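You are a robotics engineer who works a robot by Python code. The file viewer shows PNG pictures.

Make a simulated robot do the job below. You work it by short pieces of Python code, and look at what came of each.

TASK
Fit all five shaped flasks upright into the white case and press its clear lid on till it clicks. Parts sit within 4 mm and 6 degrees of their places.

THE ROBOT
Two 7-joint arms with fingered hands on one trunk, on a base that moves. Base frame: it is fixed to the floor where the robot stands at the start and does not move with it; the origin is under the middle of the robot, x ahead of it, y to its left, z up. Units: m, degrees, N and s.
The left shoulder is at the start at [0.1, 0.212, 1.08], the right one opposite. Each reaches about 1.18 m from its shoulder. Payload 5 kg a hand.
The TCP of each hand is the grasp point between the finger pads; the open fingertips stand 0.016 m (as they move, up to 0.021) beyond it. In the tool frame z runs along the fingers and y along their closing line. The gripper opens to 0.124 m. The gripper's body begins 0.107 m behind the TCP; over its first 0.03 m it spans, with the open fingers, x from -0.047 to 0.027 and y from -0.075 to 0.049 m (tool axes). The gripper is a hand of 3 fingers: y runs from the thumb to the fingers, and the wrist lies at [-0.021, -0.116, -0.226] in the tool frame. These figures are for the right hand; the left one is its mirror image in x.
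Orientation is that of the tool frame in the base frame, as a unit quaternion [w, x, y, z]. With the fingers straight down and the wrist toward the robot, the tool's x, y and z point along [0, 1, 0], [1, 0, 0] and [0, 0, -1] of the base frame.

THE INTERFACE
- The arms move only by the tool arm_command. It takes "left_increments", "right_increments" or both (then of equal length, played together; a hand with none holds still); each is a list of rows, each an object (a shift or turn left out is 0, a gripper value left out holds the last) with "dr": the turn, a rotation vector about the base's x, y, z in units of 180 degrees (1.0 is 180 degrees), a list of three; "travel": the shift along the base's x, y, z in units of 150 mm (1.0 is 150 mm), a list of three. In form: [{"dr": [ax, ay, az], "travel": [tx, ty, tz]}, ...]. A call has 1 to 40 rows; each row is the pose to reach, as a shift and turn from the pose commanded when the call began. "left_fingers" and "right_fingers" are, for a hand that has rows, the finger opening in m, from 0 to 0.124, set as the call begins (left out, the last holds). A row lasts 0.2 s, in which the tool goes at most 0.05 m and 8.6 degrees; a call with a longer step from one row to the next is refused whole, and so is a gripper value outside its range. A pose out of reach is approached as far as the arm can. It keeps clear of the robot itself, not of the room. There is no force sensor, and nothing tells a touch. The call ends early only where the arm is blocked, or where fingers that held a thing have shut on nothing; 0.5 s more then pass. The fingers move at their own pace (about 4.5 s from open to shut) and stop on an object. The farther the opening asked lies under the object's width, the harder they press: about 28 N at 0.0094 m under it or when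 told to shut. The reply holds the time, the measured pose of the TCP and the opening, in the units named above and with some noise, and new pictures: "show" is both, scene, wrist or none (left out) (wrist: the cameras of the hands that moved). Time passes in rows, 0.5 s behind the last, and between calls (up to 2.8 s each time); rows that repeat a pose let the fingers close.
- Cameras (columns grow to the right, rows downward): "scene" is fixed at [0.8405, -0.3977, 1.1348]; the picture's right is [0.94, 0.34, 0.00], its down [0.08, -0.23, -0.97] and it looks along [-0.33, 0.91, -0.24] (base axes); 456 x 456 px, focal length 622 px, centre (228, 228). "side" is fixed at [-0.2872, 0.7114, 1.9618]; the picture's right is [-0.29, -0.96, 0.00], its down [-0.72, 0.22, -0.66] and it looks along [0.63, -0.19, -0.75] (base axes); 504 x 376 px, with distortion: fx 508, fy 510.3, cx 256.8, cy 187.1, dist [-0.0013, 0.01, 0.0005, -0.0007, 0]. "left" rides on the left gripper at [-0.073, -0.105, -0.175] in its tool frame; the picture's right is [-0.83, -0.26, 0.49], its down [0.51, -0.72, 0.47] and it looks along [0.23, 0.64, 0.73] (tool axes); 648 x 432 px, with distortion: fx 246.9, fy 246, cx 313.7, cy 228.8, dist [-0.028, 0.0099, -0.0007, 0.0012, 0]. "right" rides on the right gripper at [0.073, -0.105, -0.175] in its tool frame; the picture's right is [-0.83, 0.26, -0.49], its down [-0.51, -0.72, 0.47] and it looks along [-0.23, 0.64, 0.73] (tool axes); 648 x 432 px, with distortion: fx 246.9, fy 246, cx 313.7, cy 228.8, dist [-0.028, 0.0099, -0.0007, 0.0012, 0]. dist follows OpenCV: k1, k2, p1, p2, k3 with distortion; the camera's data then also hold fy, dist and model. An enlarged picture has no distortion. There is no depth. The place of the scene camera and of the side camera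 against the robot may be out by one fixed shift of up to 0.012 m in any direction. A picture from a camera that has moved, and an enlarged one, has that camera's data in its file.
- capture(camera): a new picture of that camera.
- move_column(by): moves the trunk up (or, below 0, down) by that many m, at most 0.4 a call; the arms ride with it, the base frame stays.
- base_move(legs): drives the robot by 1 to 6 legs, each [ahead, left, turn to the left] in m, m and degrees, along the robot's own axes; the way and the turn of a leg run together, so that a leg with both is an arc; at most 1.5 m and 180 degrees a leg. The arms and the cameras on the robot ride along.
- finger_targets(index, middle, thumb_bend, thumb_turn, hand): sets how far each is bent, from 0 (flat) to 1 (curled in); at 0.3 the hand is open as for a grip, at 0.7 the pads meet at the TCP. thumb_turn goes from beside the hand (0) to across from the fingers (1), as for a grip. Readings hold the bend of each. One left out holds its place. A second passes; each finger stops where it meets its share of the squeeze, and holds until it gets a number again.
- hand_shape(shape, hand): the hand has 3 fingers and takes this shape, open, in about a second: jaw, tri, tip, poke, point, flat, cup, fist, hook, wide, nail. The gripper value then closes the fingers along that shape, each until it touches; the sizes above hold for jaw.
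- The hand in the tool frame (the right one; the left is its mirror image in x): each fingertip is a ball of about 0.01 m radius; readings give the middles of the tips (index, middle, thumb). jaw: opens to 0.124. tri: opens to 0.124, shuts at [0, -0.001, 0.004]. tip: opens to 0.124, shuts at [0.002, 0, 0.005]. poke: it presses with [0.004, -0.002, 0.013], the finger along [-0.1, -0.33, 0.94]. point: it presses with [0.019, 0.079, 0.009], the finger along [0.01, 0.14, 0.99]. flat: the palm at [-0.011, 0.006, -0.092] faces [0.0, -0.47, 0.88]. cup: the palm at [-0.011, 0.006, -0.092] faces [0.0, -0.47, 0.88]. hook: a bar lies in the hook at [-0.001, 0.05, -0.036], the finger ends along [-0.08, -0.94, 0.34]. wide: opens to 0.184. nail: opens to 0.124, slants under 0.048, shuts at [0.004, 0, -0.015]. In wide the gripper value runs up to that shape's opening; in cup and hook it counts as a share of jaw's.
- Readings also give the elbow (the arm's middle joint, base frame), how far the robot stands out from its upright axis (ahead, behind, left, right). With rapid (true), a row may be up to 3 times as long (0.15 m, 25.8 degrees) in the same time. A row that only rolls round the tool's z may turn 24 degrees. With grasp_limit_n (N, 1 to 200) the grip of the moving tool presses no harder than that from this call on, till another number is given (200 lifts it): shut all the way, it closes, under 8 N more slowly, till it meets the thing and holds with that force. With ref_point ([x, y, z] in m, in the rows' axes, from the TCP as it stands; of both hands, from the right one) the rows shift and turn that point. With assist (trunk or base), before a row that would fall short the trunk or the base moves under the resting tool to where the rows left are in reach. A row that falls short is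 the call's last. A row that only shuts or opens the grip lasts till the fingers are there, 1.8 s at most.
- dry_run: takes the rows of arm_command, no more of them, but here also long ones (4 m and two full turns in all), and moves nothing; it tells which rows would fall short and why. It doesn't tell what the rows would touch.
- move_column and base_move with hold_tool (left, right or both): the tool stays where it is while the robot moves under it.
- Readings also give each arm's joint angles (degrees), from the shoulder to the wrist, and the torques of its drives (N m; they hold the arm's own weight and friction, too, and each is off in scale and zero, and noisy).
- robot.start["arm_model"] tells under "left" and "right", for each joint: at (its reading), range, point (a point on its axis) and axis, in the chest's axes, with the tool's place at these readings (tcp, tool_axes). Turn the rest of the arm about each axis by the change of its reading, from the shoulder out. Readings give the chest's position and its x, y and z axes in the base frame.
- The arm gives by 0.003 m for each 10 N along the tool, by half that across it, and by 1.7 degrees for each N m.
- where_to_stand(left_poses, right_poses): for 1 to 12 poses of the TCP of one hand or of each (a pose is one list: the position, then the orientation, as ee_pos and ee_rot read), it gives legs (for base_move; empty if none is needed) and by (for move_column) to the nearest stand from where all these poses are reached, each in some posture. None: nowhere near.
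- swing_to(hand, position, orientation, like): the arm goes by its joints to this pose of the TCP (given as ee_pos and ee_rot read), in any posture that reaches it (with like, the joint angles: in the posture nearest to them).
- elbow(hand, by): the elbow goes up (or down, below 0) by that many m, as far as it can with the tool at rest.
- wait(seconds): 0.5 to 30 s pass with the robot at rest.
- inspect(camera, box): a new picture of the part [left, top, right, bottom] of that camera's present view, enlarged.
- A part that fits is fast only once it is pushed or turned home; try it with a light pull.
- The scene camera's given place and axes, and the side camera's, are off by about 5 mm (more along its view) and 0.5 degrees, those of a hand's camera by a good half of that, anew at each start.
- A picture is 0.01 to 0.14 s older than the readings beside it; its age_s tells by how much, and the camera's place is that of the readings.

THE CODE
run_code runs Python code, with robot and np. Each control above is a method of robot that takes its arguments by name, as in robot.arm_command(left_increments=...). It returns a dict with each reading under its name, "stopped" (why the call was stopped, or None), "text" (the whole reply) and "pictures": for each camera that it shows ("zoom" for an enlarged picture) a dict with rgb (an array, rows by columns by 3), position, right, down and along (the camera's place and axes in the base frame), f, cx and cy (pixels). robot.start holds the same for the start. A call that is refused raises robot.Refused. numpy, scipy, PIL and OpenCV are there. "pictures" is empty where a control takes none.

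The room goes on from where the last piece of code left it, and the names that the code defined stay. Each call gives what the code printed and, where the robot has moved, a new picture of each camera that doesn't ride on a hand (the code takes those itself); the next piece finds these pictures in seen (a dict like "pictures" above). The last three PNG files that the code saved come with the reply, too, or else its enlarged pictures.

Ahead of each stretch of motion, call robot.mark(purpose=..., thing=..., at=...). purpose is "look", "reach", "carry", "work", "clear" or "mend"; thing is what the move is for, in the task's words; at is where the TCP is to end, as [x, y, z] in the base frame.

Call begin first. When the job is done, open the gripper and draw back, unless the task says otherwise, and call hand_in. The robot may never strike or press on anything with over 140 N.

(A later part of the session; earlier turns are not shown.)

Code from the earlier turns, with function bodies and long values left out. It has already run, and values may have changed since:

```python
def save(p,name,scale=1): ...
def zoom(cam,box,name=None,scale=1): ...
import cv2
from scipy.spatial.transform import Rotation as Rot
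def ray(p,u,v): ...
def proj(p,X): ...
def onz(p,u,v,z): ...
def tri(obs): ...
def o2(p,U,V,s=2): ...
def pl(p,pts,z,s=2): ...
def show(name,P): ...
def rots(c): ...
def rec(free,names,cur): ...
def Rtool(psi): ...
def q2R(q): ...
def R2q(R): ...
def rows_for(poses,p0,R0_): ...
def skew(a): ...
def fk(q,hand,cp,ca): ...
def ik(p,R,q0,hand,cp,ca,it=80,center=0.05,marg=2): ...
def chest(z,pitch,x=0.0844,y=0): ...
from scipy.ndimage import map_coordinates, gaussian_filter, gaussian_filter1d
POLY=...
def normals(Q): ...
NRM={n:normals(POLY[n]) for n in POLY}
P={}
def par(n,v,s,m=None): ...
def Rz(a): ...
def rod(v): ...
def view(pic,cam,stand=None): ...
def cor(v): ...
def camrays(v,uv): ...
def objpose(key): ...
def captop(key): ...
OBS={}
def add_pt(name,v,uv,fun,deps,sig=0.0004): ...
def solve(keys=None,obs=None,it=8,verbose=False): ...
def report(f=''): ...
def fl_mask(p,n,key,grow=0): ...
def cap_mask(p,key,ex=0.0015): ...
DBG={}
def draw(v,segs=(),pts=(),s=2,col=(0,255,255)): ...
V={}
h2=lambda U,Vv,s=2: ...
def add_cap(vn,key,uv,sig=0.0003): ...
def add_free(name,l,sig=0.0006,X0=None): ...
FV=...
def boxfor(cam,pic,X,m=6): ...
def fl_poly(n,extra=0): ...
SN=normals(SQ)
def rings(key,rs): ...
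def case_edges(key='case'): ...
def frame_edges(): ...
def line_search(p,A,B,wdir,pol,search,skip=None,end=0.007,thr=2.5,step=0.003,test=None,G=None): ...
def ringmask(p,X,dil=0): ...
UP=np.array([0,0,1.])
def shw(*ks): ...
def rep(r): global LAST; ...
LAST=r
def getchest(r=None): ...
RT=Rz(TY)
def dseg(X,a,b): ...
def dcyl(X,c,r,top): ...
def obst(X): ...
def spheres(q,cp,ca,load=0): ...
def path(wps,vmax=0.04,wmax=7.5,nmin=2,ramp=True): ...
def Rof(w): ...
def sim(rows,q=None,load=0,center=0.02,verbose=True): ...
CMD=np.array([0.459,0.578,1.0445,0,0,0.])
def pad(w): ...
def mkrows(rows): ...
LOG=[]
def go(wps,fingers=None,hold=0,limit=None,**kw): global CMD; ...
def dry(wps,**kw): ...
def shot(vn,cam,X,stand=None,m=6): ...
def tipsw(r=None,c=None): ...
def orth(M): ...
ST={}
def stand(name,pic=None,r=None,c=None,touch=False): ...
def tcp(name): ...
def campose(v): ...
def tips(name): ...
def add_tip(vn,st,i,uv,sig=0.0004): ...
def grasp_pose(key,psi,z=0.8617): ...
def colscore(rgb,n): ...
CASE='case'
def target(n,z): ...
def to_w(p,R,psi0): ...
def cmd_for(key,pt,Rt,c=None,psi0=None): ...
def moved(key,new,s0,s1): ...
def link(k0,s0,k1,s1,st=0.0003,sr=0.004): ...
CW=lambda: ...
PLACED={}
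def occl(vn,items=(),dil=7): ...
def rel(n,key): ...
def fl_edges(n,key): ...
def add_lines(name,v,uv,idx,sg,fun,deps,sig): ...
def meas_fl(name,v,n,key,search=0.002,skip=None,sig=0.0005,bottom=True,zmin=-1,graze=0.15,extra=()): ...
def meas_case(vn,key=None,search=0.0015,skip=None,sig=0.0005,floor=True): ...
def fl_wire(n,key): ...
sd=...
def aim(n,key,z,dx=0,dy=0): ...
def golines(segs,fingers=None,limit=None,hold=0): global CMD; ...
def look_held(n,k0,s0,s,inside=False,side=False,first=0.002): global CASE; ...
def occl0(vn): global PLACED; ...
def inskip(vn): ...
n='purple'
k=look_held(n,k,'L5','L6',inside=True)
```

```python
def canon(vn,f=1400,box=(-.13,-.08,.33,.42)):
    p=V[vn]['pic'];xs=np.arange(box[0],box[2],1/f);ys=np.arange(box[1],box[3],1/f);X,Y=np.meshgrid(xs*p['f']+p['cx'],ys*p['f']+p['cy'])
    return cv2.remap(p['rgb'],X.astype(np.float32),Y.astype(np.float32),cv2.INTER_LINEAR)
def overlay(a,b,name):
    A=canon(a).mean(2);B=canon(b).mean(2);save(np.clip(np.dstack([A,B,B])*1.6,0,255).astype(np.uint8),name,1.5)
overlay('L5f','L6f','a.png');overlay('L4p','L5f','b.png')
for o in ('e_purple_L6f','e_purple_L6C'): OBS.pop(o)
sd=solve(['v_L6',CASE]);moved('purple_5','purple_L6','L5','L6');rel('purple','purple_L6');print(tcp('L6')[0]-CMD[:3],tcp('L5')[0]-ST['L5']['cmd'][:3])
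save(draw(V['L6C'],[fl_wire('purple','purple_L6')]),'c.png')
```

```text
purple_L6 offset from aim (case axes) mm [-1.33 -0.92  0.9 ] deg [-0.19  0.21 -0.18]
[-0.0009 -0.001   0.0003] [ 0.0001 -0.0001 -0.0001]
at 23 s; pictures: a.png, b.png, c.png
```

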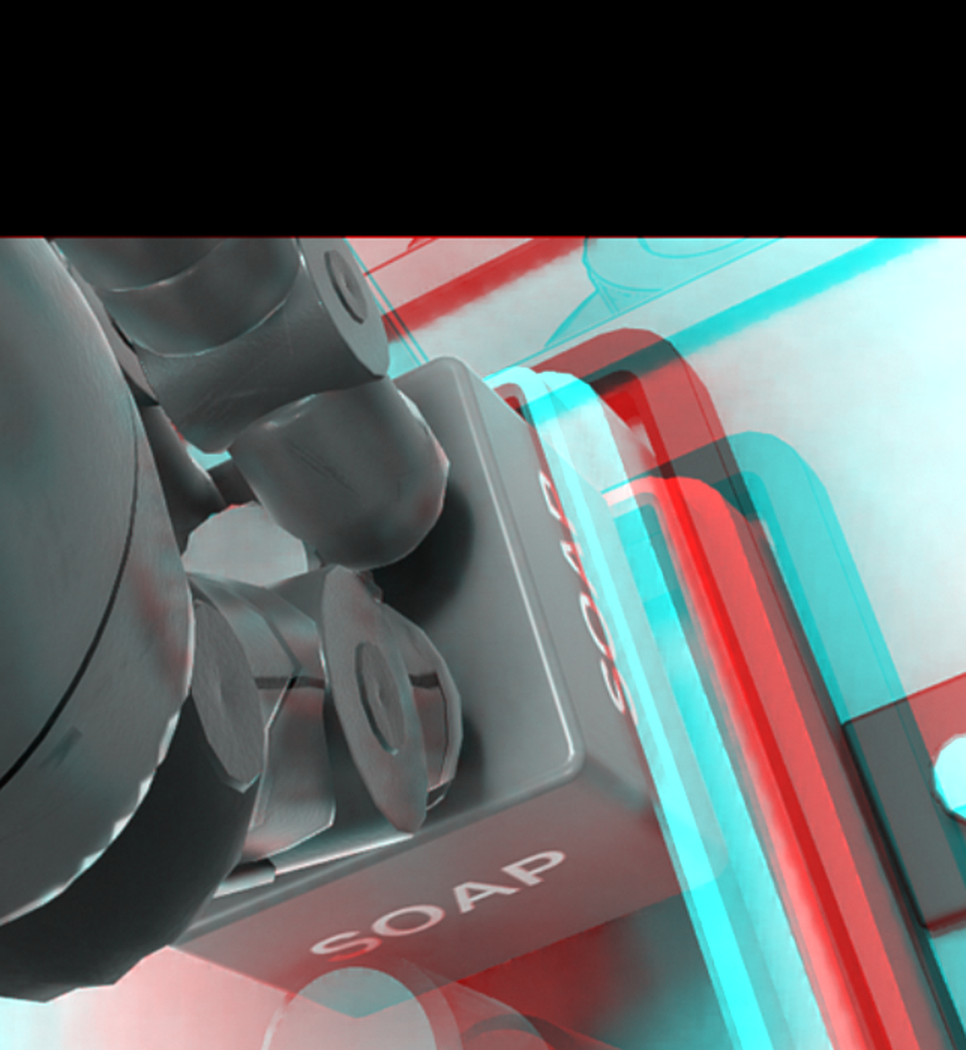

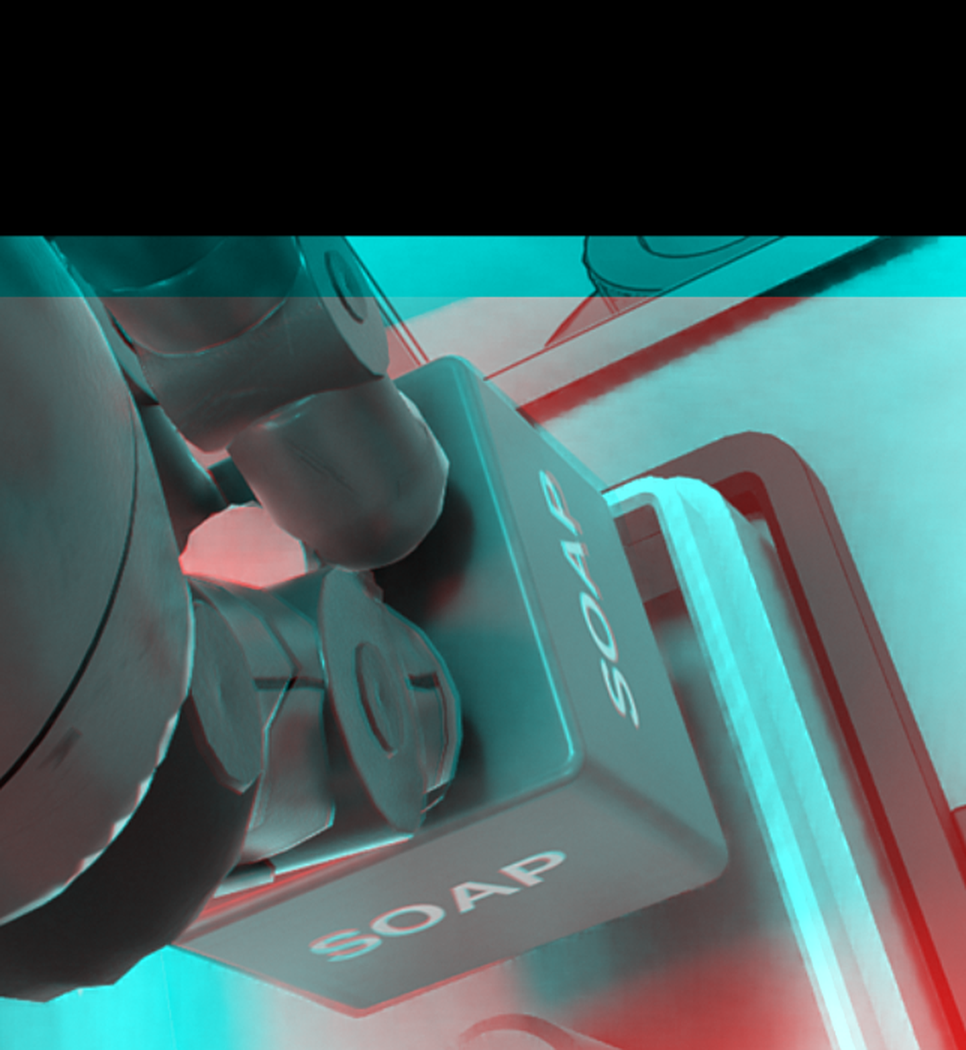

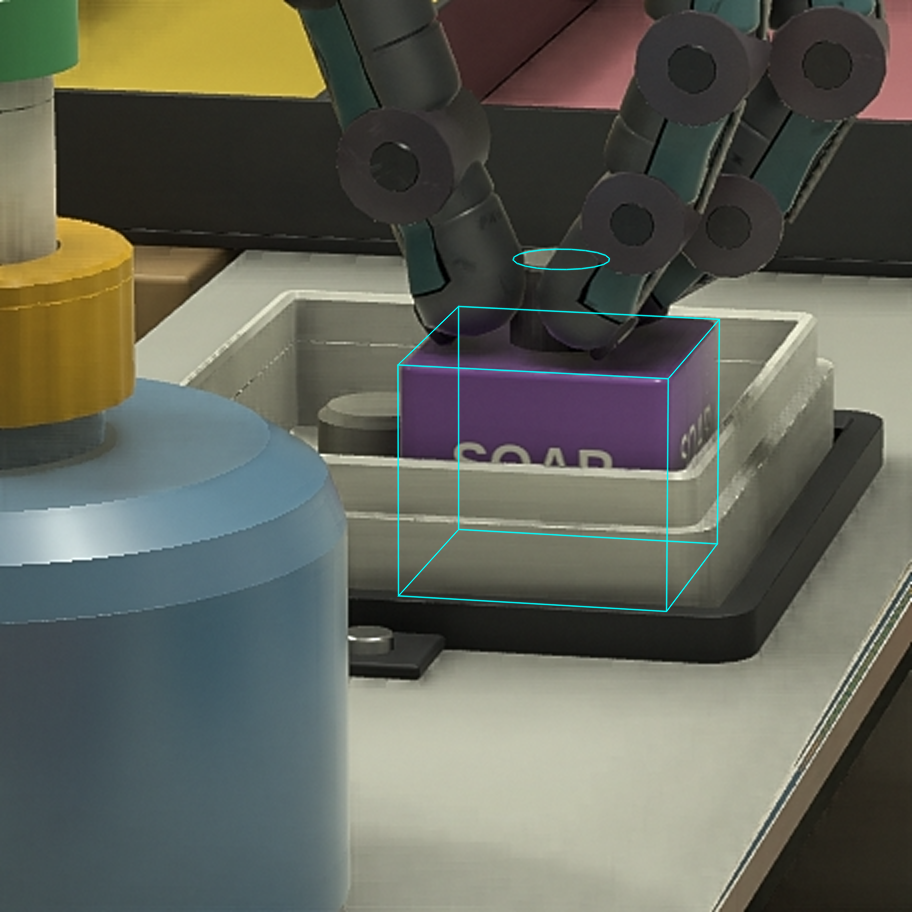

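```python
r=golines([(CMD+np.r_[RT@[.0012,.0003,-.0008],0,0,0],2)])
def elbow_sim(q,w,dz):
    cp,ca=getchest();q=np.array(q,float);z1=fk(q,'left',cp,ca)[2][3][2]+dz
    for _ in range(200):
        t,T,pts,axs=fk(q,'left',cp,ca);J=np.r_[np.cross(axs,t-pts).T,axs.T];nv=np.linalg.svd(J)[2][-1]
        g=np.cross(axs[:3],pts[3]-pts[:3])[:,2]@nv[:3];e=z1-pts[3][2]
        if abs(e)<0.002:break
        q=q+np.degrees(nv*np.clip(e/g,-.03,.03));q=ik(w[:3],Rof(w),q,'left',cp,ca,it=4)[0]
    return q
for dz in (0,0.1,0.2):
  for ps in (0,10,20):
    print('--- elbow',dz,'psi',ps)
    q=elbow_sim(LAST['left_joint angles'],CMD,dz)
    g=grasp_pose('blue',ps)
    q=sim(path([CMD,CMD+[0,0,.08,0,0,0],[0.475,0.59,1.04,12,0,0],[0.57,0.41,1.04,ps,0,0],[0.74,0.42,0.97,ps,0,0],g]),q)
    p2=ps+174
    q=sim(path([g,[0.745,0.42,0.97,ps,0,0],[0.59,0.42,1.05,ps+10,0,0],[0.49,0.6,1.07,60,0,0],[0.42,0.8,1.03,130,0,0],[0.394,0.868,0.95,p2,0,0],[0.394,0.868,0.866,p2,0,0]]),q,load=.04)
```

```text
stopped: None | t 23.5 pos [0.4204, 0.7718, 0.8649] rot [0.004, 0.625, 0.78, -0.003] gap 0.0064
  q [-18.1, 48.3, 36.2, 92.7, 60.4, -56.4, -10.0] elbow [-0.0987, 0.5817, 1.0879] chest [-0.0076, 0.001, 1.3726] 
  tips [[-0.0088, 0.0081, 0.0046], [0.016, 0.0138, 0.0036], [0.0001, -0.0152, 0.0025]] [0.7, 0.67, 0.67, 1.0] 
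  tq [8.4, 43.06, 22.61, 6.03, 0.63, 1.81, 0.08]
  rows 2 cmd [ 0.421   0.7712  0.8645 12.6362 -0.4939 -0.2072] err mm [-0.6  0.6  0.4] deg [-0.06  0.06 -0.05]
--- elbow 0 psi 0
24 rows; margin 18 err 0.0000 {'card': (-0.011, 'w6b', 23), 'mister': (0.02, 'f33', 23), 'rods': (0.187, 'hand9', 23), 'wall': (0.01, 'hand3', 23)} q [ 38.  45. -27.  83.  41. -58.  16.] elbow [0.21 0.54 1.08]
35 rows; margin 2 err 0.0322 {'card': (-0.003, 'w6b', 0), 'mister': (0.026, 'f33', 0), 'rods': (0.186, 'load', 7), 'wall': (0.01, 'hand3', 0)} q [-64. 123.   0.  58. 134. -71. 148.] elbow [0.27 0.61 1.41]
--- elbow 0 psi 10
24 rows; margin 17 err 0.0000 {'card': (0.005, 'w6b', 23), 'mister': (0.023, 'f33', 23), 'rods': (0.183, 'hand9', 23), 'wall': (0.009, 'hand3', 22)} q [ 38.  44. -28.  85.  33. -62.  30.] elbow [0.21 0.53 1.08]
35 rows; margin 2 err 0.0672 {'card': (0.012, 'w6b', 0), 'mister': (0.029, 'f33', 0), 'rods': (0.186, 'load', 7), 'wall': (0.01, 'hand3', 0)} q [-64. 124.   0.  53. 142. -75. 151.] elbow [0.28 0.61 1.41]
--- elbow 0 psi 20
24 rows; margin 16 err 0.0000 {'card': (0.023, 'w6b', 23), 'mister': (0.03, 'f33', 23), 'rods': (0.184, 'hand9', 23), 'wall': (0.01, 'hand3', 23)} q [ 39.  44. -31.  86.  27. -66.  43.] elbow [0.22 0.53 1.08]
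36 rows; margin 2 err 0.0983 {'card': (0.017, 'load', 35), 'mister': (0.036, 'f33', 0), 'rods': (0.186, 'load', 7), 'wall': (0.011, 'hand3', 0)} q [-64. 124.   0.  49. 149. -79. 155.] elbow [0.28 0.61 1.41]
--- elbow 0.1 psi 0
24 rows; margin 18 err 0.0000 {'card': (-0.011, 'w6b', 23), 'mister': (0.025, 'f33', 23), 'rods': (0.187, 'hand9', 23), 'wall': (0.01, 'hand3', 23)} q [ 39.  46. -30.  83.  42. -57.  18.] elbow [0.21 0.55 1.09]
35 rows; margin 2 err 0.0322 {'card': (-0.003, 'w6b', 0), 'mister': (0.03, 'f33', 0), 'rods': (0.186, 'load', 7), 'wall': (0.01, 'hand3', 0)} q [-64. 123.   0.  58. 134. -71. 148.] elbow [0.27 0.61 1.41]
--- elbow 0.1 psi 10
24 rows; margin 17 err 0.0000 {'card': (0.005, 'w6b', 23), 'mister': (0.03, 'f33', 23), 'rods': (0.183, 'hand9', 23), 'wall': (0.009, 'hand3', 22)} q [ 40.  47. -33.  85.  35. -60.  33.] elbow [0.21 0.55 1.09]
35 rows; margin 6 err 0.0000 {'card': (0.012, 'w6b', 0), 'mister': (0.036, 'f33', 0), 'rods': (0.186, 'load', 7), 'wall': (0.01, 'hand3', 0)} q [  82.   73. -110.   52.   97.  -94.  162.] elbow [0.18 0.66 1.31]
--- elbow 0.1 psi 20
24 rows; margin 16 err 0.0000 {'card': (0.023, 'w6b', 23), 'mister': (0.034, 'f33', 23), 'rods': (0.184, 'hand9', 23), 'wall': (0.01, 'hand3', 23)} q [ 41.  46. -34.  86.  28. -65.  45.] elbow [0.22 0.54 1.09]
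36 rows; margin 3 err 0.0000 {'card': (0.029, 'w6b', 0), 'mister': (0.039, 'f33', 0), 'rods': (0.186, 'load', 7), 'wall': (0.011, 'hand3', 0)} q [  89.   69. -125.   46.  111.  -93.  165.] elbow [0.2  0.65 1.32]
--- elbow 0.2 psi 0
24 rows; margin 2 err 0.0053 {'card': (0.004, 'w6a', 23), 'mister': (0.066, 'hand0', 8), 'rods': (0.19, 'hand9', 23), 'wall': (0.007, 'hand3', 23)} q [-64. 142.  16.  83.  20. -10. 120.] elbow [0.39 0.5  1.45]
35 rows; margin 2 err 0.0322 {'card': (0.009, 'w6a', 0), 'mister': (0.06, 'load', 14), 'rods': (0.186, 'load', 7), 'wall': (0.01, 'hand3', 0)} q [-64. 123.   0.  58. 134. -71. 148.] elbow [0.27 0.61 1.41]
--- elbow 0.2 psi 10
24 rows; margin 2 err 0.0033 {'card': (0.022, 'hand7', 22), 'mister': (0.066, 'hand0', 8), 'rods': (0.185, 'hand9', 23), 'wall': (0.008, 'hand3', 23)} q [-64. 143.  17.  85.  32. -17. 116.] elbow [0.39 0.49 1.45]
35 rows; margin 2 err 0.0672 {'card': (0.022, 'load', 34), 'mister': (0.06, 'load', 13), 'rods': (0.186, 'load', 7), 'wall': (0.01, 'hand3', 0)} q [-64. 124.   0.  53. 142. -75. 151.] elbow [0.28 0.61 1.41]
--- elbow 0.2 psi 20
24 rows; margin 2 err 0.0062 {'card': (0.034, 'hand7', 22), 'mister': (0.066, 'hand0', 8), 'rods': (0.188, 'hand9', 23), 'wall': (0.008, 'hand3', 23)} q [-64. 144.  18.  86.  41. -24. 117.] elbow [0.4  0.49 1.45]
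36 rows; margin 2 err 0.0983 {'card': (0.017, 'load', 35), 'mister': (0.06, 'load', 13), 'rods': (0.186, 'load', 7), 'wall': (0.011, 'hand3', 0)} q [-64. 124.   0.  49. 149. -79. 155.] elbow [0.28 0.61 1.41]
at 24 s; pictures: scene, side
```

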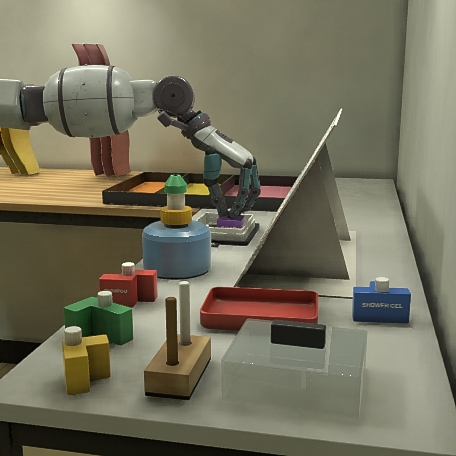

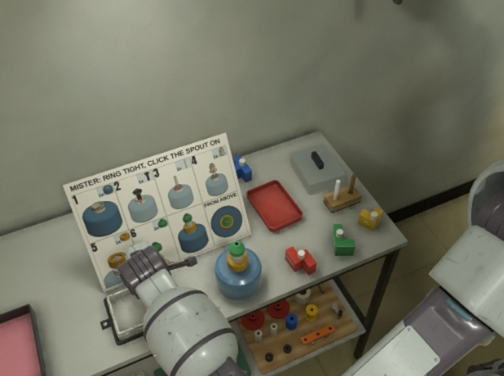

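```python
pb=target('blue',0.866)[0];print(pb)
for ps in (60,70,80):
    print('--- psi',ps)
    g=grasp_pose('blue',ps)
    w1=[CMD+[0,0,.08,0,0,0],[0.475,0.59,1.04,15,0,0],[0.58,0.41,1.03,35,0,0],[0.74,0.41,0.96,ps,0,0],g]
    q=sim(path([CMD]+w1))
    p2=ps-186;e=pb-Rtool(p2)@[.005,.001,0]
    w2=[[0.745,0.41,0.96,ps-3,0,0],[0.60,0.40,1.05,25,0,0],[0.49,0.58,1.07,-30,0,0],[0.42,0.78,1.03,-80,0,0],[e[0],e[1],0.95,p2,0,0],[e[0],e[1],0.866,p2,0,0]]
    q=sim(path([g]+w2),q,load=.04)
    dry(w1+w2)
ps=15;g=grasp_pose('blue',ps);p2=ps+174
dry([CMD+[0,0,.08,0,0,0],[0.475,0.59,1.04,12,0,0],[0.57,0.41,1.04,ps,0,0],[0.74,0.42,0.97,ps,0,0],g,[0.745,0.42,0.97,ps,0,0],[0.59,0.42,1.05,ps+10,0,0],[0.49,0.6,1.07,60,0,0],[0.42,0.8,1.03,130,0,0],[0.394,0.868,0.95,p2,0,0],[0.394,0.868,0.866,p2,0,0]])
```

```text
[0.394  0.8656 0.866 ]
--- psi 60
23 rows; margin 15 err 0.0000 {'card': (0.032, 'hand3', 15), 'mister': (0.065, 'hand0', 8), 'rods': (0.177, 'w6a', 22), 'wall': (0.028, 'hand3', 22)} q [ 54.  44. -53.  81.  23. -86.  90.] elbow [0.28 0.53 1.13]
33 rows; margin 2 err 0.0037 {'card': (0.047, 'hand3', 6), 'mister': (0.054, 'load', 16), 'rods': (0.169, 'load', 8), 'wall': (0.028, 'hand3', 0)} q [  61.   65.  -68.   25.  102. -107. -170.] elbow [0.2  0.63 1.24]
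every row is in reach
--- psi 70
24 rows; margin 13 err 0.0000 {'card': (0.031, 'hand3', 16), 'mister': (0.066, 'hand0', 8), 'rods': (0.18, 'w6a', 23), 'wall': (0.035, 'hand3', 23)} q [ 64.  45. -69.  78.  31. -89. 104.] elbow [0.32 0.53 1.17]
33 rows; margin 8 err 0.0000 {'card': (0.045, 'hand3', 6), 'mister': (0.054, 'load', 17), 'rods': (0.169, 'load', 9), 'wall': (0.035, 'hand3', 0)} q [  63.   65.  -77.   21.  114. -105. -164.] elbow [0.21 0.63 1.24]
every row is in reach
--- psi 80
25 rows; margin 12 err 0.0000 {'card': (0.027, 'hand3', 16), 'mister': (0.066, 'hand0', 8), 'rods': (0.188, 'w6a', 24), 'wall': (0.015, 'hand9', 24)} q [ 75.  44. -86.  75.  43. -89. 117.] elbow [0.35 0.52 1.22]
33 rows; margin 13 err 0.0000 {'card': (0.041, 'hand3', 7), 'mister': (0.054, 'load', 18), 'rods': (0.169, 'load', 10), 'wall': (0.016, 'hand9', 0)} q [  64.   67.  -84.   22.  125. -102. -157.] elbow [0.2  0.64 1.24]
every row is in reach
every row is in reach
at 24 s; pictures: scene, side
```

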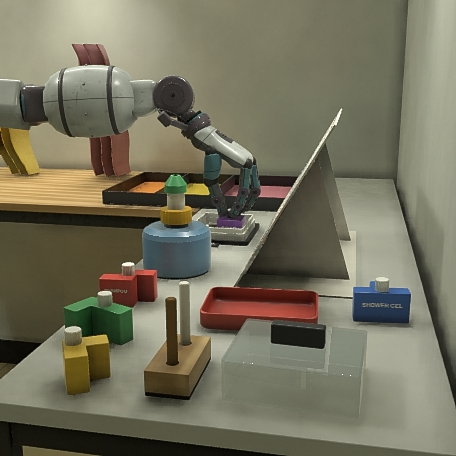

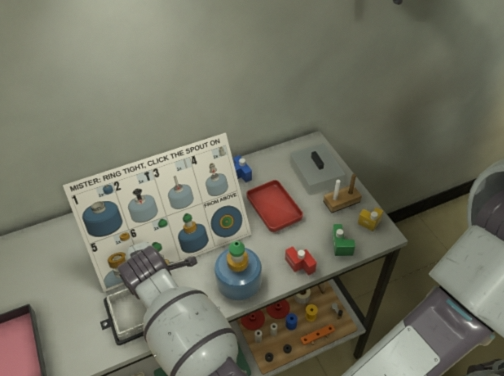

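```python
def release(n,open_to=0.034,up=0.03):
    robot.mark(purpose='clear',thing=n+' flask',at=(CMD[:3]+[0,0,up]).round(3).tolist())
    return golines([(CMD,3),(CMD+[0,0,.006,0,0,0],1),(CMD+[0,0,up,0,0,0],2)],fingers=open_to)
r=release('purple')
GO=np.array([0.0042,0.0012,0]);BIAS=np.array([-0.0008,-0.0002,0.0008,0,0,0])
g=grasp_pose('blue',72,0.8603)-BIAS
w1=[CMD+[0,-.005,.06,0,0,0],[0.47,0.59,1.04,15,0,0],[0.57,0.385,1.03,35,0,0],[0.725,0.385,0.965,66,0,0],g+[0,0,.035,0,0,0]]
sim(path([CMD]+w1))
robot.mark(purpose='reach',thing='blue flask',at=g[:3].round(3).tolist())
r=go(w1)
def look_pick(n,s,scene=True):
    stand(s)
    shot(s+'p','left',np.r_[fl_wire(n,n)[0],tipsw()],s);shot(s+'C','scene',np.r_[fl_wire(n,n)[0],tipsw()],m=10)
    for srch in(.002,.001):
        o=meas_fl('e_%s_%sp'%(n,s),V[s+'p'],n,n,srch,skip=occl0(s+'p'));sd=solve([n,'v_'+s])
    report('_'+s);t,R=tcp(s);c=R.T@(captop(n)-t);print('cap top in tool',c,'tcp-cmd',(t-CMD[:3])*1000)
    save(draw(V[s+'p'],[fl_wire(n,n)],[proj(cor(V[s+'p']),tips(s)),DBG['e_%s_%sp'%(n,s)]]),'a.png')
    save(draw(V[s+'C'],[fl_wire(n,n)],[proj(cor(V[s+'C']),tips(s))]),'b.png')
    return c
c=look_pick('blue','L7')
shot('S7','side',CW(),m=2);save(V['S7']['pic'],'c.png',2)
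```

```text
stopped: None | t 26.1 pos [0.4209, 0.7702, 0.895] rot [0.004, 0.625, 0.78, -0.002] gap 0.0354
  q [-19.2, 49.3, 38.7, 94.9, 60.9, -58.9, -8.6] elbow [-0.1035, 0.5873, 1.1012] chest [-0.0078, 0.0007, 1.3726] 
  tips [[-0.0093, 0.0263, 0.005], [0.0157, 0.0269, 0.0046], [-0.0005, -0.0279, 0.003]] [0.59, 0.59, 0.59, 1.0] 
  tq [7.24, 42.09, 21.88, 5.85, 0.57, 1.52, 0.08]
  rows 6 cmd [ 0.421   0.7712  0.8945 12.6362 -0.4939 -0.2072] err mm [-0.1 -1.   0.5] deg [ 0.03 -0.01 -0.05]
23 rows; margin 13 err 0.0000 {'card': (0.055, 'hand3', 15), 'mister': (0.063, 'hand0', 8), 'rods': (0.172, 'hand0', 15), 'wall': (0.031, 'hand9', 22)} q [ 68.  46. -71.  80.  34. -91. 105.] elbow [0.32 0.53 1.19]
stopped: None | t 31.2 pos [0.7663, 0.4399, 0.8949] rot [0.0, 0.154, 0.988, 0.0] gap 0.0356
  q [46.1, 31.7, -28.3, 79.6, 4.3, -99.4, 83.0] elbow [0.2889, 0.4499, 1.0564] chest [-0.0076, 0.0009, 1.3725] 
  tips [[-0.0093, 0.0263, 0.005], [0.0157, 0.0269, 0.0046], [-0.0005, -0.0279, 0.003]] [0.59, 0.59, 0.59, 1.0] 
  tq [50.14, 17.95, 16.81, 7.69, -1.8, 0.6, 0.12]
  rows 23 cmd [ 0.7677  0.4406  0.8945 72.      0.      0.    ] err mm [-1.4 -0.7  0.4] deg [0.   0.   0.28]
stand L7 cam-cmd [-0.5 -1.2  0.7] [ 0.03 -0.06  0.34]
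   e_blue_L7p 88 rms 0.07 med 0.05
cap top in tool [0.0045 0.0014 0.0358] tcp-cmd [-0.5788 -0.4651  0.8574]
at 31 s; pictures: scene, side, a.png, b.png, c.png
```

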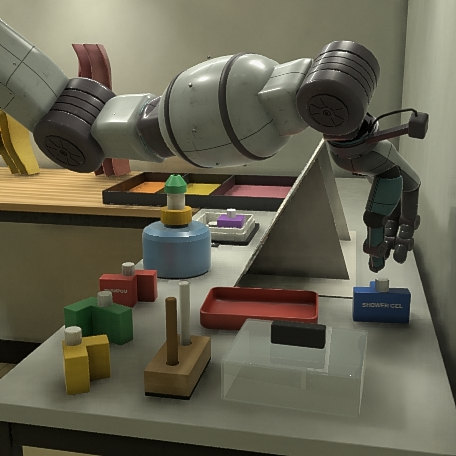

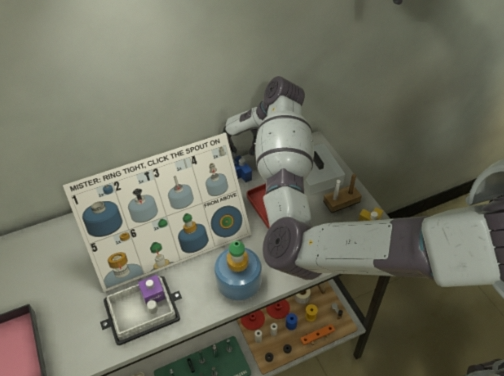

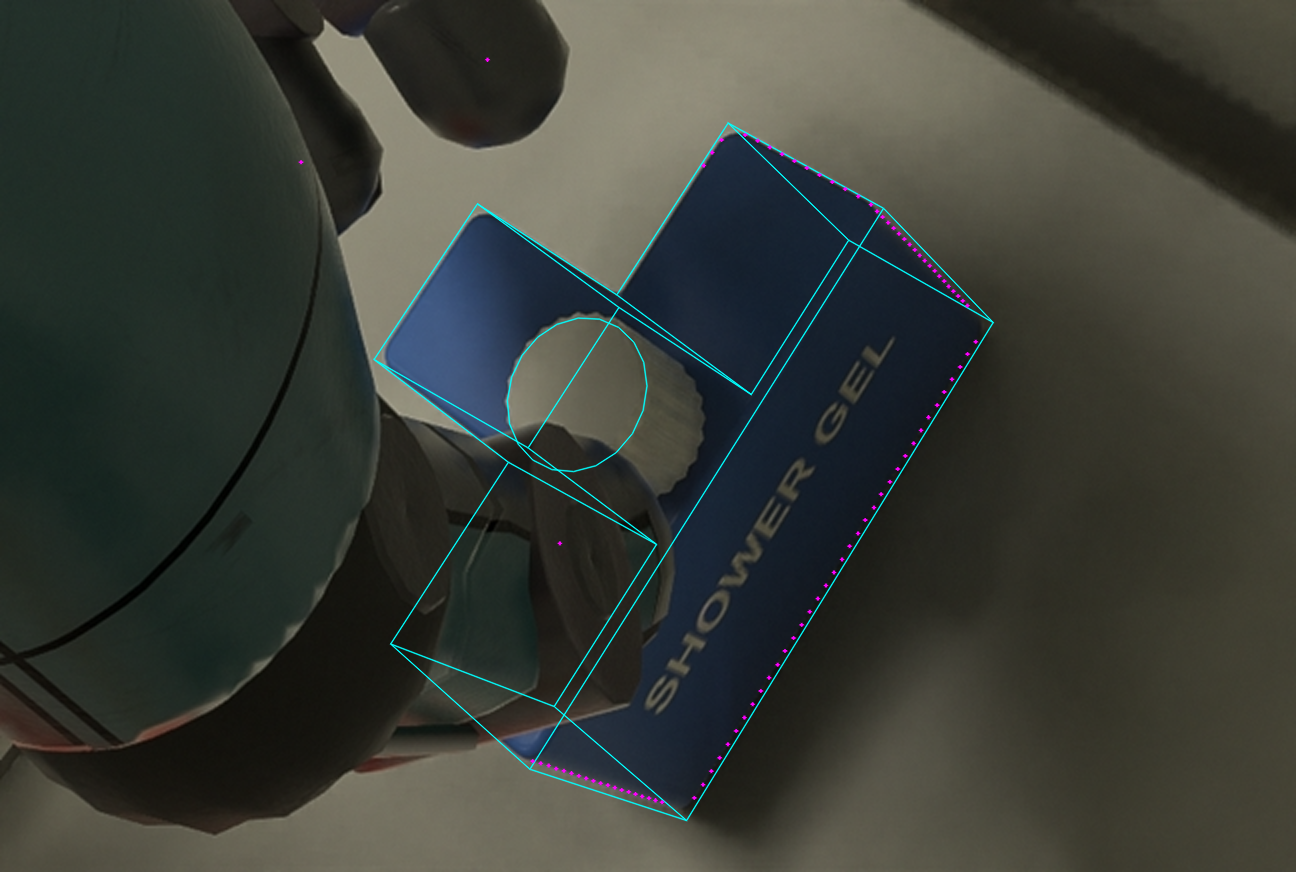

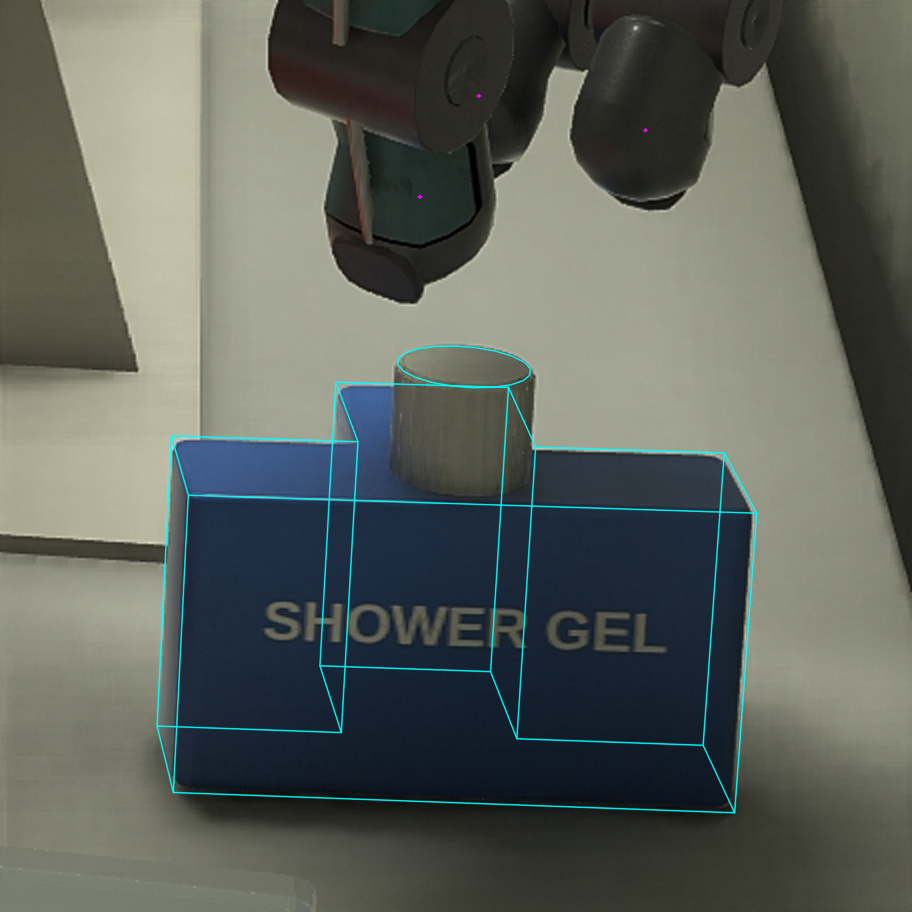

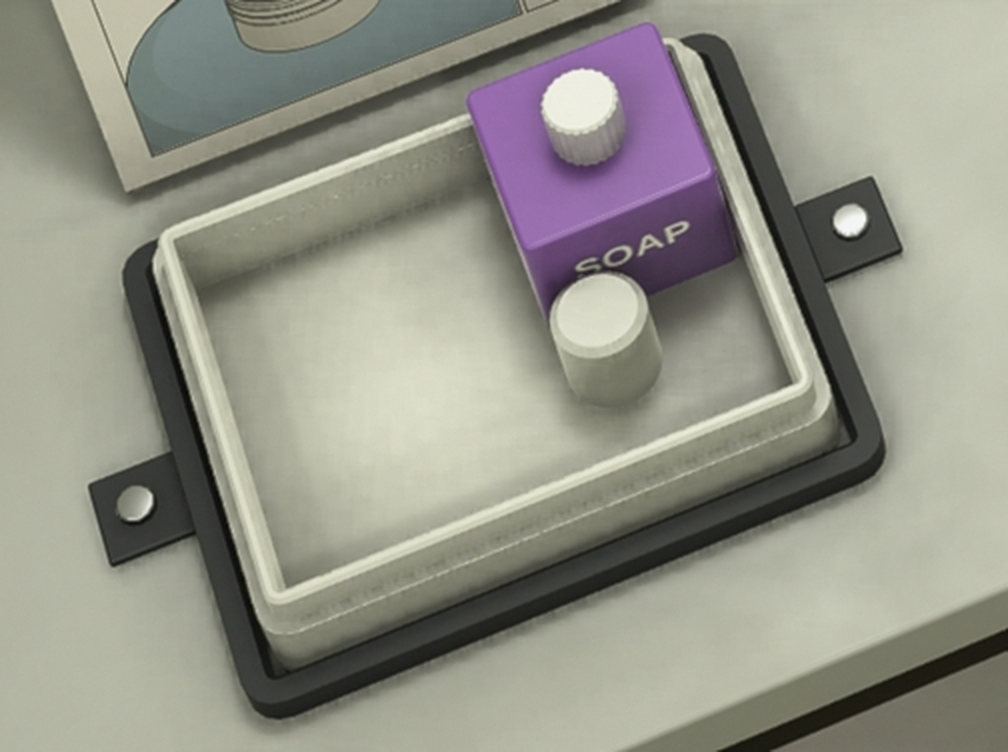

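```python
def swivel(q):
    cp,ca=getchest();t,T,pts,axs=fk(q,'left',cp,ca);a=pts[5]-pts[1];a/=np.linalg.norm(a);e=pts[3]-pts[1];e-=a*(a@e);d=-UP+a*a[2];d/=np.linalg.norm(d)
    return np.degrees(np.arctan2(np.cross(d,e)@a,d@e))
for c_,r_ in LOG: print(c_[:4],round(swivel(r_['left_joint angles']),1),r_['left_elbow'])
def capfind(vn,key,rad=0.0078):
    p=cor(V[vn]);G=p['rgb'].astype(np.float32).mean(2);c=captop(key);a=np.linspace(0,2*np.pi,48,endpoint=False);d=np.c_[np.cos(a),np.sin(a),0*a]
    best=None
    for st,n_ in((0.0004,6),(0.0001,4)):
        for i in range(-n_,n_+1):
            for j in range(-n_,n_+1):
                cc=c+[i*st,j*st,0];f=lambda r:(lambda u:map_coordinates(G,[u[:,1],u[:,0]],order=1,mode='nearest'))(proj(p,cc+d*r))
                s=np.sqrt(np.clip(f(rad)-f(rad+.0012),0,None)).sum()+0.15*f(rad).sum()
                if best is None or s>best[0]:best=(s,cc)
        c=best[1]
    return proj(p,c)[0]
def survey(tag,new=None,left=None):
    global CASE
    ck='case_'+tag;par(ck,P[CASE],[.002,.002,.02]);CASE=ck
    if new:
        pt,Rt=target(new,0);par(new+'_x_in',[pt[0],pt[1],np.arctan2(Rt[1,0],Rt[0,0])],[.003,.003,.05]);PLACED[new]=new+'_x_in'
    for n in PLACED: k=n+'_'+tag+'_in';par(k,P[PLACED[n]],[.003,.003,.05]);PLACED[n]=k
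    X=np.concatenate([CW()]+[fl_wire(n,k)[0] for n,k in PLACED.items()])
    shot(tag+'S','side',X,m=2);shot(tag+'C','scene',X,m=2);vs=[tag+'S',tag+'C']
    if left: shot(tag+'L','left',X,left);vs.append(tag+'L')
    for srch in(.002,.001,.0008):
        for vn in vs:
            meas_case(vn,search=srch,skip=occl(vn),floor=False)
            for n,k in PLACED.items():
                p=cor(V[vn]);sk=occl0(vn)
                for n2,k2 in PLACED.items(): sk|=cap_mask(p,k2)
                if vn[-1]!='C': meas_fl('e_%s_%s'%(n,vn),V[vn],n,k,srch,zmin=0.842,skip=sk)
        sd=solve([CASE]+list(PLACED.values())+(['v_'+left] if left else []))
    pts={vn:[] for vn in vs}
    for vn in vs[:2]:
        for n,k in PLACED.items(): uv=capfind(vn,k);add_cap(vn,k,uv,0.0002);pts[vn].append(uv)
    sd=solve([CASE]+list(PLACED.values())+(['v_'+left] if left else []))
    report(tag);print('case',P[CASE],np.degrees(P[CASE][2]))
    for n,k in PLACED.items(): rel(n,k)
    for vn,f in zip(vs,'abc'): save(draw(V[vn],[[x[:len(POLY[n])] for x in fl_wire(n,k)] for n,k in PLACED.items()],[pts[vn]]+[DBG.get('e_%s_%s'%(n,vn),[]) for n in PLACED]),f+'.png')
survey('A','purple')
```

```text
[ 0.7   0.36  0.98 18.  ] 54.2 [0.2067, 0.5433, 1.0839]
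[ 0.7706  0.3578  0.8613 20.    ] 51.2 [0.2382, 0.4886, 1.0493]
[ 0.7708  0.357   0.8599 20.    ] 51.2 [0.241, 0.4853, 1.0513]
[ 0.7668  0.357   0.8899 20.    ] 51.0 [0.2399, 0.4953, 1.0579]
[ 0.4202  0.7706  0.9008 14.1654] 61.6 [-0.1044, 0.5893, 1.0973]
[ 0.4199  0.7708  0.8653 12.6362] 62.0 [-0.1005, 0.5842, 1.0891]
[ 0.421   0.7712  0.8645 12.6362] 62.0 [-0.0987, 0.5817, 1.0879]
[ 0.421   0.7712  0.8945 12.6362] 61.7 [-0.1035, 0.5873, 1.1012]
[ 0.7677  0.4406  0.8945 72.    ] 43.9 [0.2889, 0.4499, 1.0564]
   e_purple_AS 25 rms 0.16 med 0.09
   case_AS 109 rms 0.11 med 0.10
   frame_AS 102 rms 0.06 med 0.05
   case_AC 155 rms 0.09 med 0.08
   frame_AC 63 rms 0.07 med 0.03
   cap_purple_A_in_AS 2 rms 0.22 med 0.17
   cap_purple_A_in_AC 2 rms 0.23 med 0.17
case [0.3882 0.8119 0.143 ] 8.191501491393186
purple_A_in offset from aim (case axes) mm [ 0.07  0.67 -0.09] deg [0.   0.   1.15]
at 31 s; pictures: a.png, b.png
```

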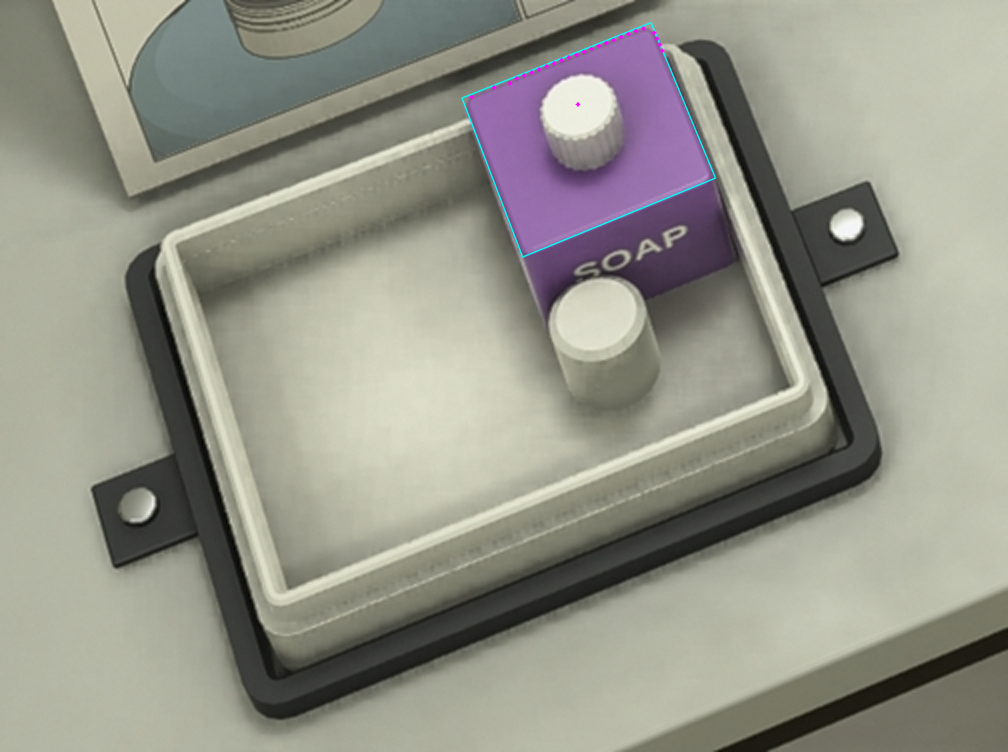

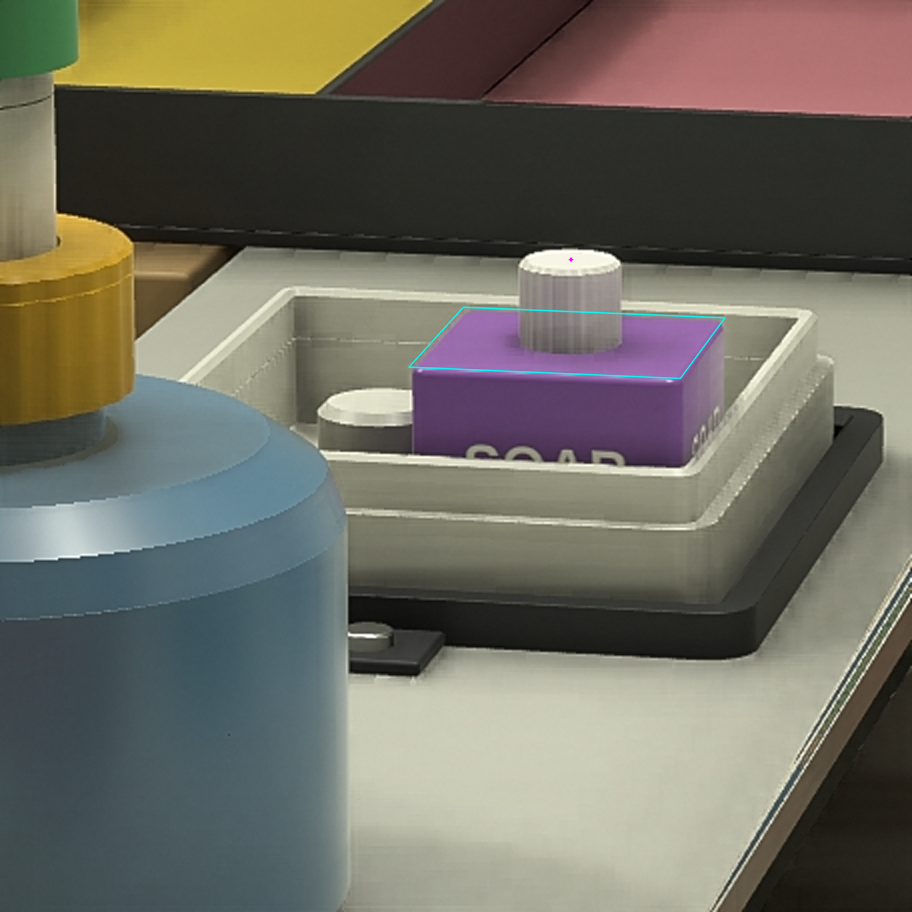

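```python
def sim2(rows,sw=40,load=0):
    cp,ca=getchest();q=np.array(LAST['left_joint angles']);worst={}
    for i,w in enumerate(rows):
        q=ik(w[:3],Rof(w),q,'left',cp,ca,it=8,center=0,marg=-40)[0]
        for _ in range(6):
            t,T,pts,axs=fk(q,'left',cp,ca);nv=np.linalg.svd(np.r_[np.cross(axs,t-pts).T,axs.T])[2][-1];s=swivel(q)
            if abs(s-sw)<1:break
            g_=swivel(q+nv)-s;q=q+nv*np.clip((sw-s)/g_,-8,8);q=ik(w[:3],Rof(w),q,'left',cp,ca,it=3,marg=-40)[0]
        S,lab=spheres(q,cp,ca,load)
        for k,d in obst(S[:,:3]).items():
            d=d-S[:,3];j=d.argmin()
            if k not in worst or d[j]<worst[k][0]: worst[k]=(round(float(d[j]),3),lab[j],i)
    print('swivel',sw,worst)
def pick(n,c,ztop=0.0004):
    g=CMD.copy();g[:3]+=Rof(CMD)@(c-[GO[0],GO[1],ztop]);mid=g+[0,0,.008,0,0,0]
    robot.mark(purpose='reach',thing=n+' flask',at=g[:3].round(3).tolist())
    golines([(mid,2),(g,2)])
    return golines([(g,1)],fingers=0.0,limit=20,hold=1)
sim2([CMD,CMD-[0,0,.035,0,0,0]])
r=pick('blue',c)
```

```text
swivel 40 {'card': (0.065, 'f55', 1), 'mister': (0.071, 'f0', 1), 'rods': (0.129, 'f55', 1), 'wall': (0.031, 'hand9', 0)}
stopped: None | t 32.5 pos [0.7659, 0.4405, 0.8584] rot [0.0, 0.154, 0.988, 0.0] gap 0.0356
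  q [44.6, 30.7, -28.5, 77.0, 3.2, -96.1, 84.1] elbow [0.2844, 0.4398, 1.0499] chest [-0.0077, 0.0009, 1.3726] 
  tips [[-0.0093, 0.0263, 0.005], [0.0157, 0.0269, 0.0046], [-0.0005, -0.0279, 0.003]] [0.59, 0.59, 0.59, 1.0] 
  tq [50.01, 16.57, 16.13, 7.44, -1.68, 0.63, 0.14]
  rows 4 cmd [ 0.7674  0.4409  0.8591 72.      0.      0.    ] err mm [-1.5 -0.4 -0.7] deg [0.   0.   0.28]
stopped: None | t 34.8 pos [0.7658, 0.4404, 0.8583] rot [0.001, 0.154, 0.988, 0.0] gap 0.0129
  q [44.6, 30.7, -28.5, 77.0, 3.1, -96.1, 84.1] elbow [0.2844, 0.4398, 1.0499] chest [-0.0078, 0.0009, 1.3725] 
  tips [[-0.0075, 0.0164, 0.0041], [0.0152, 0.007, 0.0041], [-0.0012, -0.0155, 0.0018]] [0.67, 0.71, 0.65, 1.0] 
  tq [49.82, 17.21, 16.13, 7.29, -1.59, 0.58, 0.08]
  rows 2 cmd [ 0.7674  0.4409  0.8591 72.      0.      0.    ] err mm [-1.6 -0.5 -0.8] deg [-0.02 -0.11  0.28]
at 35 s; pictures: scene, side
```

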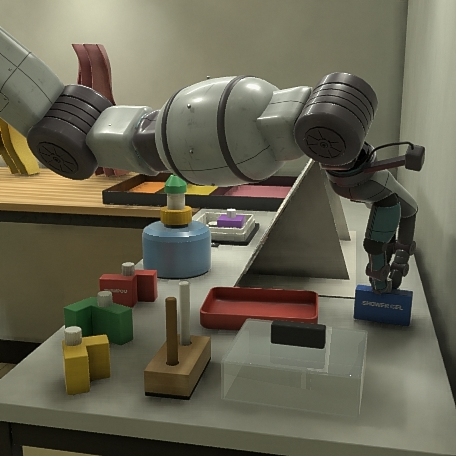

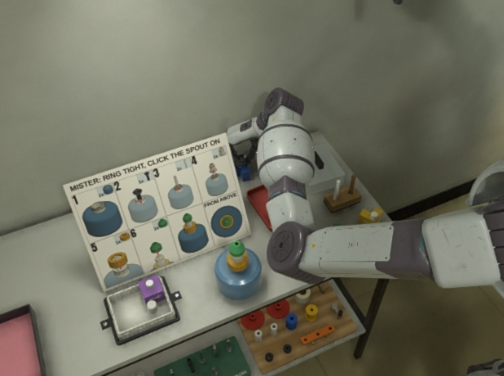

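```python
def look_grip(n,s,first=0.004):
    stand(s,touch=True);key=n+'_'+s;par(key,np.r_[objpose(n)[0],0,0,P[n][2]],[.005,.005,.002,.05,.05,.15])
    shot(s+'f','left',fl_wire(n,key)[0],s,m=12);shot(s+'C','scene',np.r_[fl_wire(n,key)[0],tipsw()],m=10)
    for srch in(first,.002,.001):
        o=[meas_fl('e_%s_%s'%(n,vn),V[vn],n,key,srch) for vn in(s+'f',s+'C')];sd=solve([key,'v_'+s])
    print(o,P[key][:3],np.degrees(P[key][3:]),'sd',sd[key]*[1000,1000,1000,57,57,57]);report('_'+s)
    t,R=tcp(s);print('cap in tool',R.T@(captop(key)-t))
    for vn,f in zip((s+'f',s+'C'),'ab'): save(draw(V[vn],[fl_wire(n,key)],[DBG['e_%s_%s'%(n,vn)]]),f+'.png')
    return key
k=look_grip('blue','L8')
```

```text
stand L8 cam-cmd [-0.3  0.4 -0.1] [ 0.23 -0.27  0.2 ]
[85, 58] [0.7661 0.4408 0.8006] [-1.2054  0.7202  0.6714] sd [0.1874 0.5662 0.2493 0.4918 0.2468 0.2971]
   e_blue_L8f 85 rms 0.11 med 0.09
   e_blue_L8C 58 rms 0.09 med 0.04
cap in tool [-0.0003  0.0012 -0.001 ]
at 35 s; pictures: a.png, b.png
```

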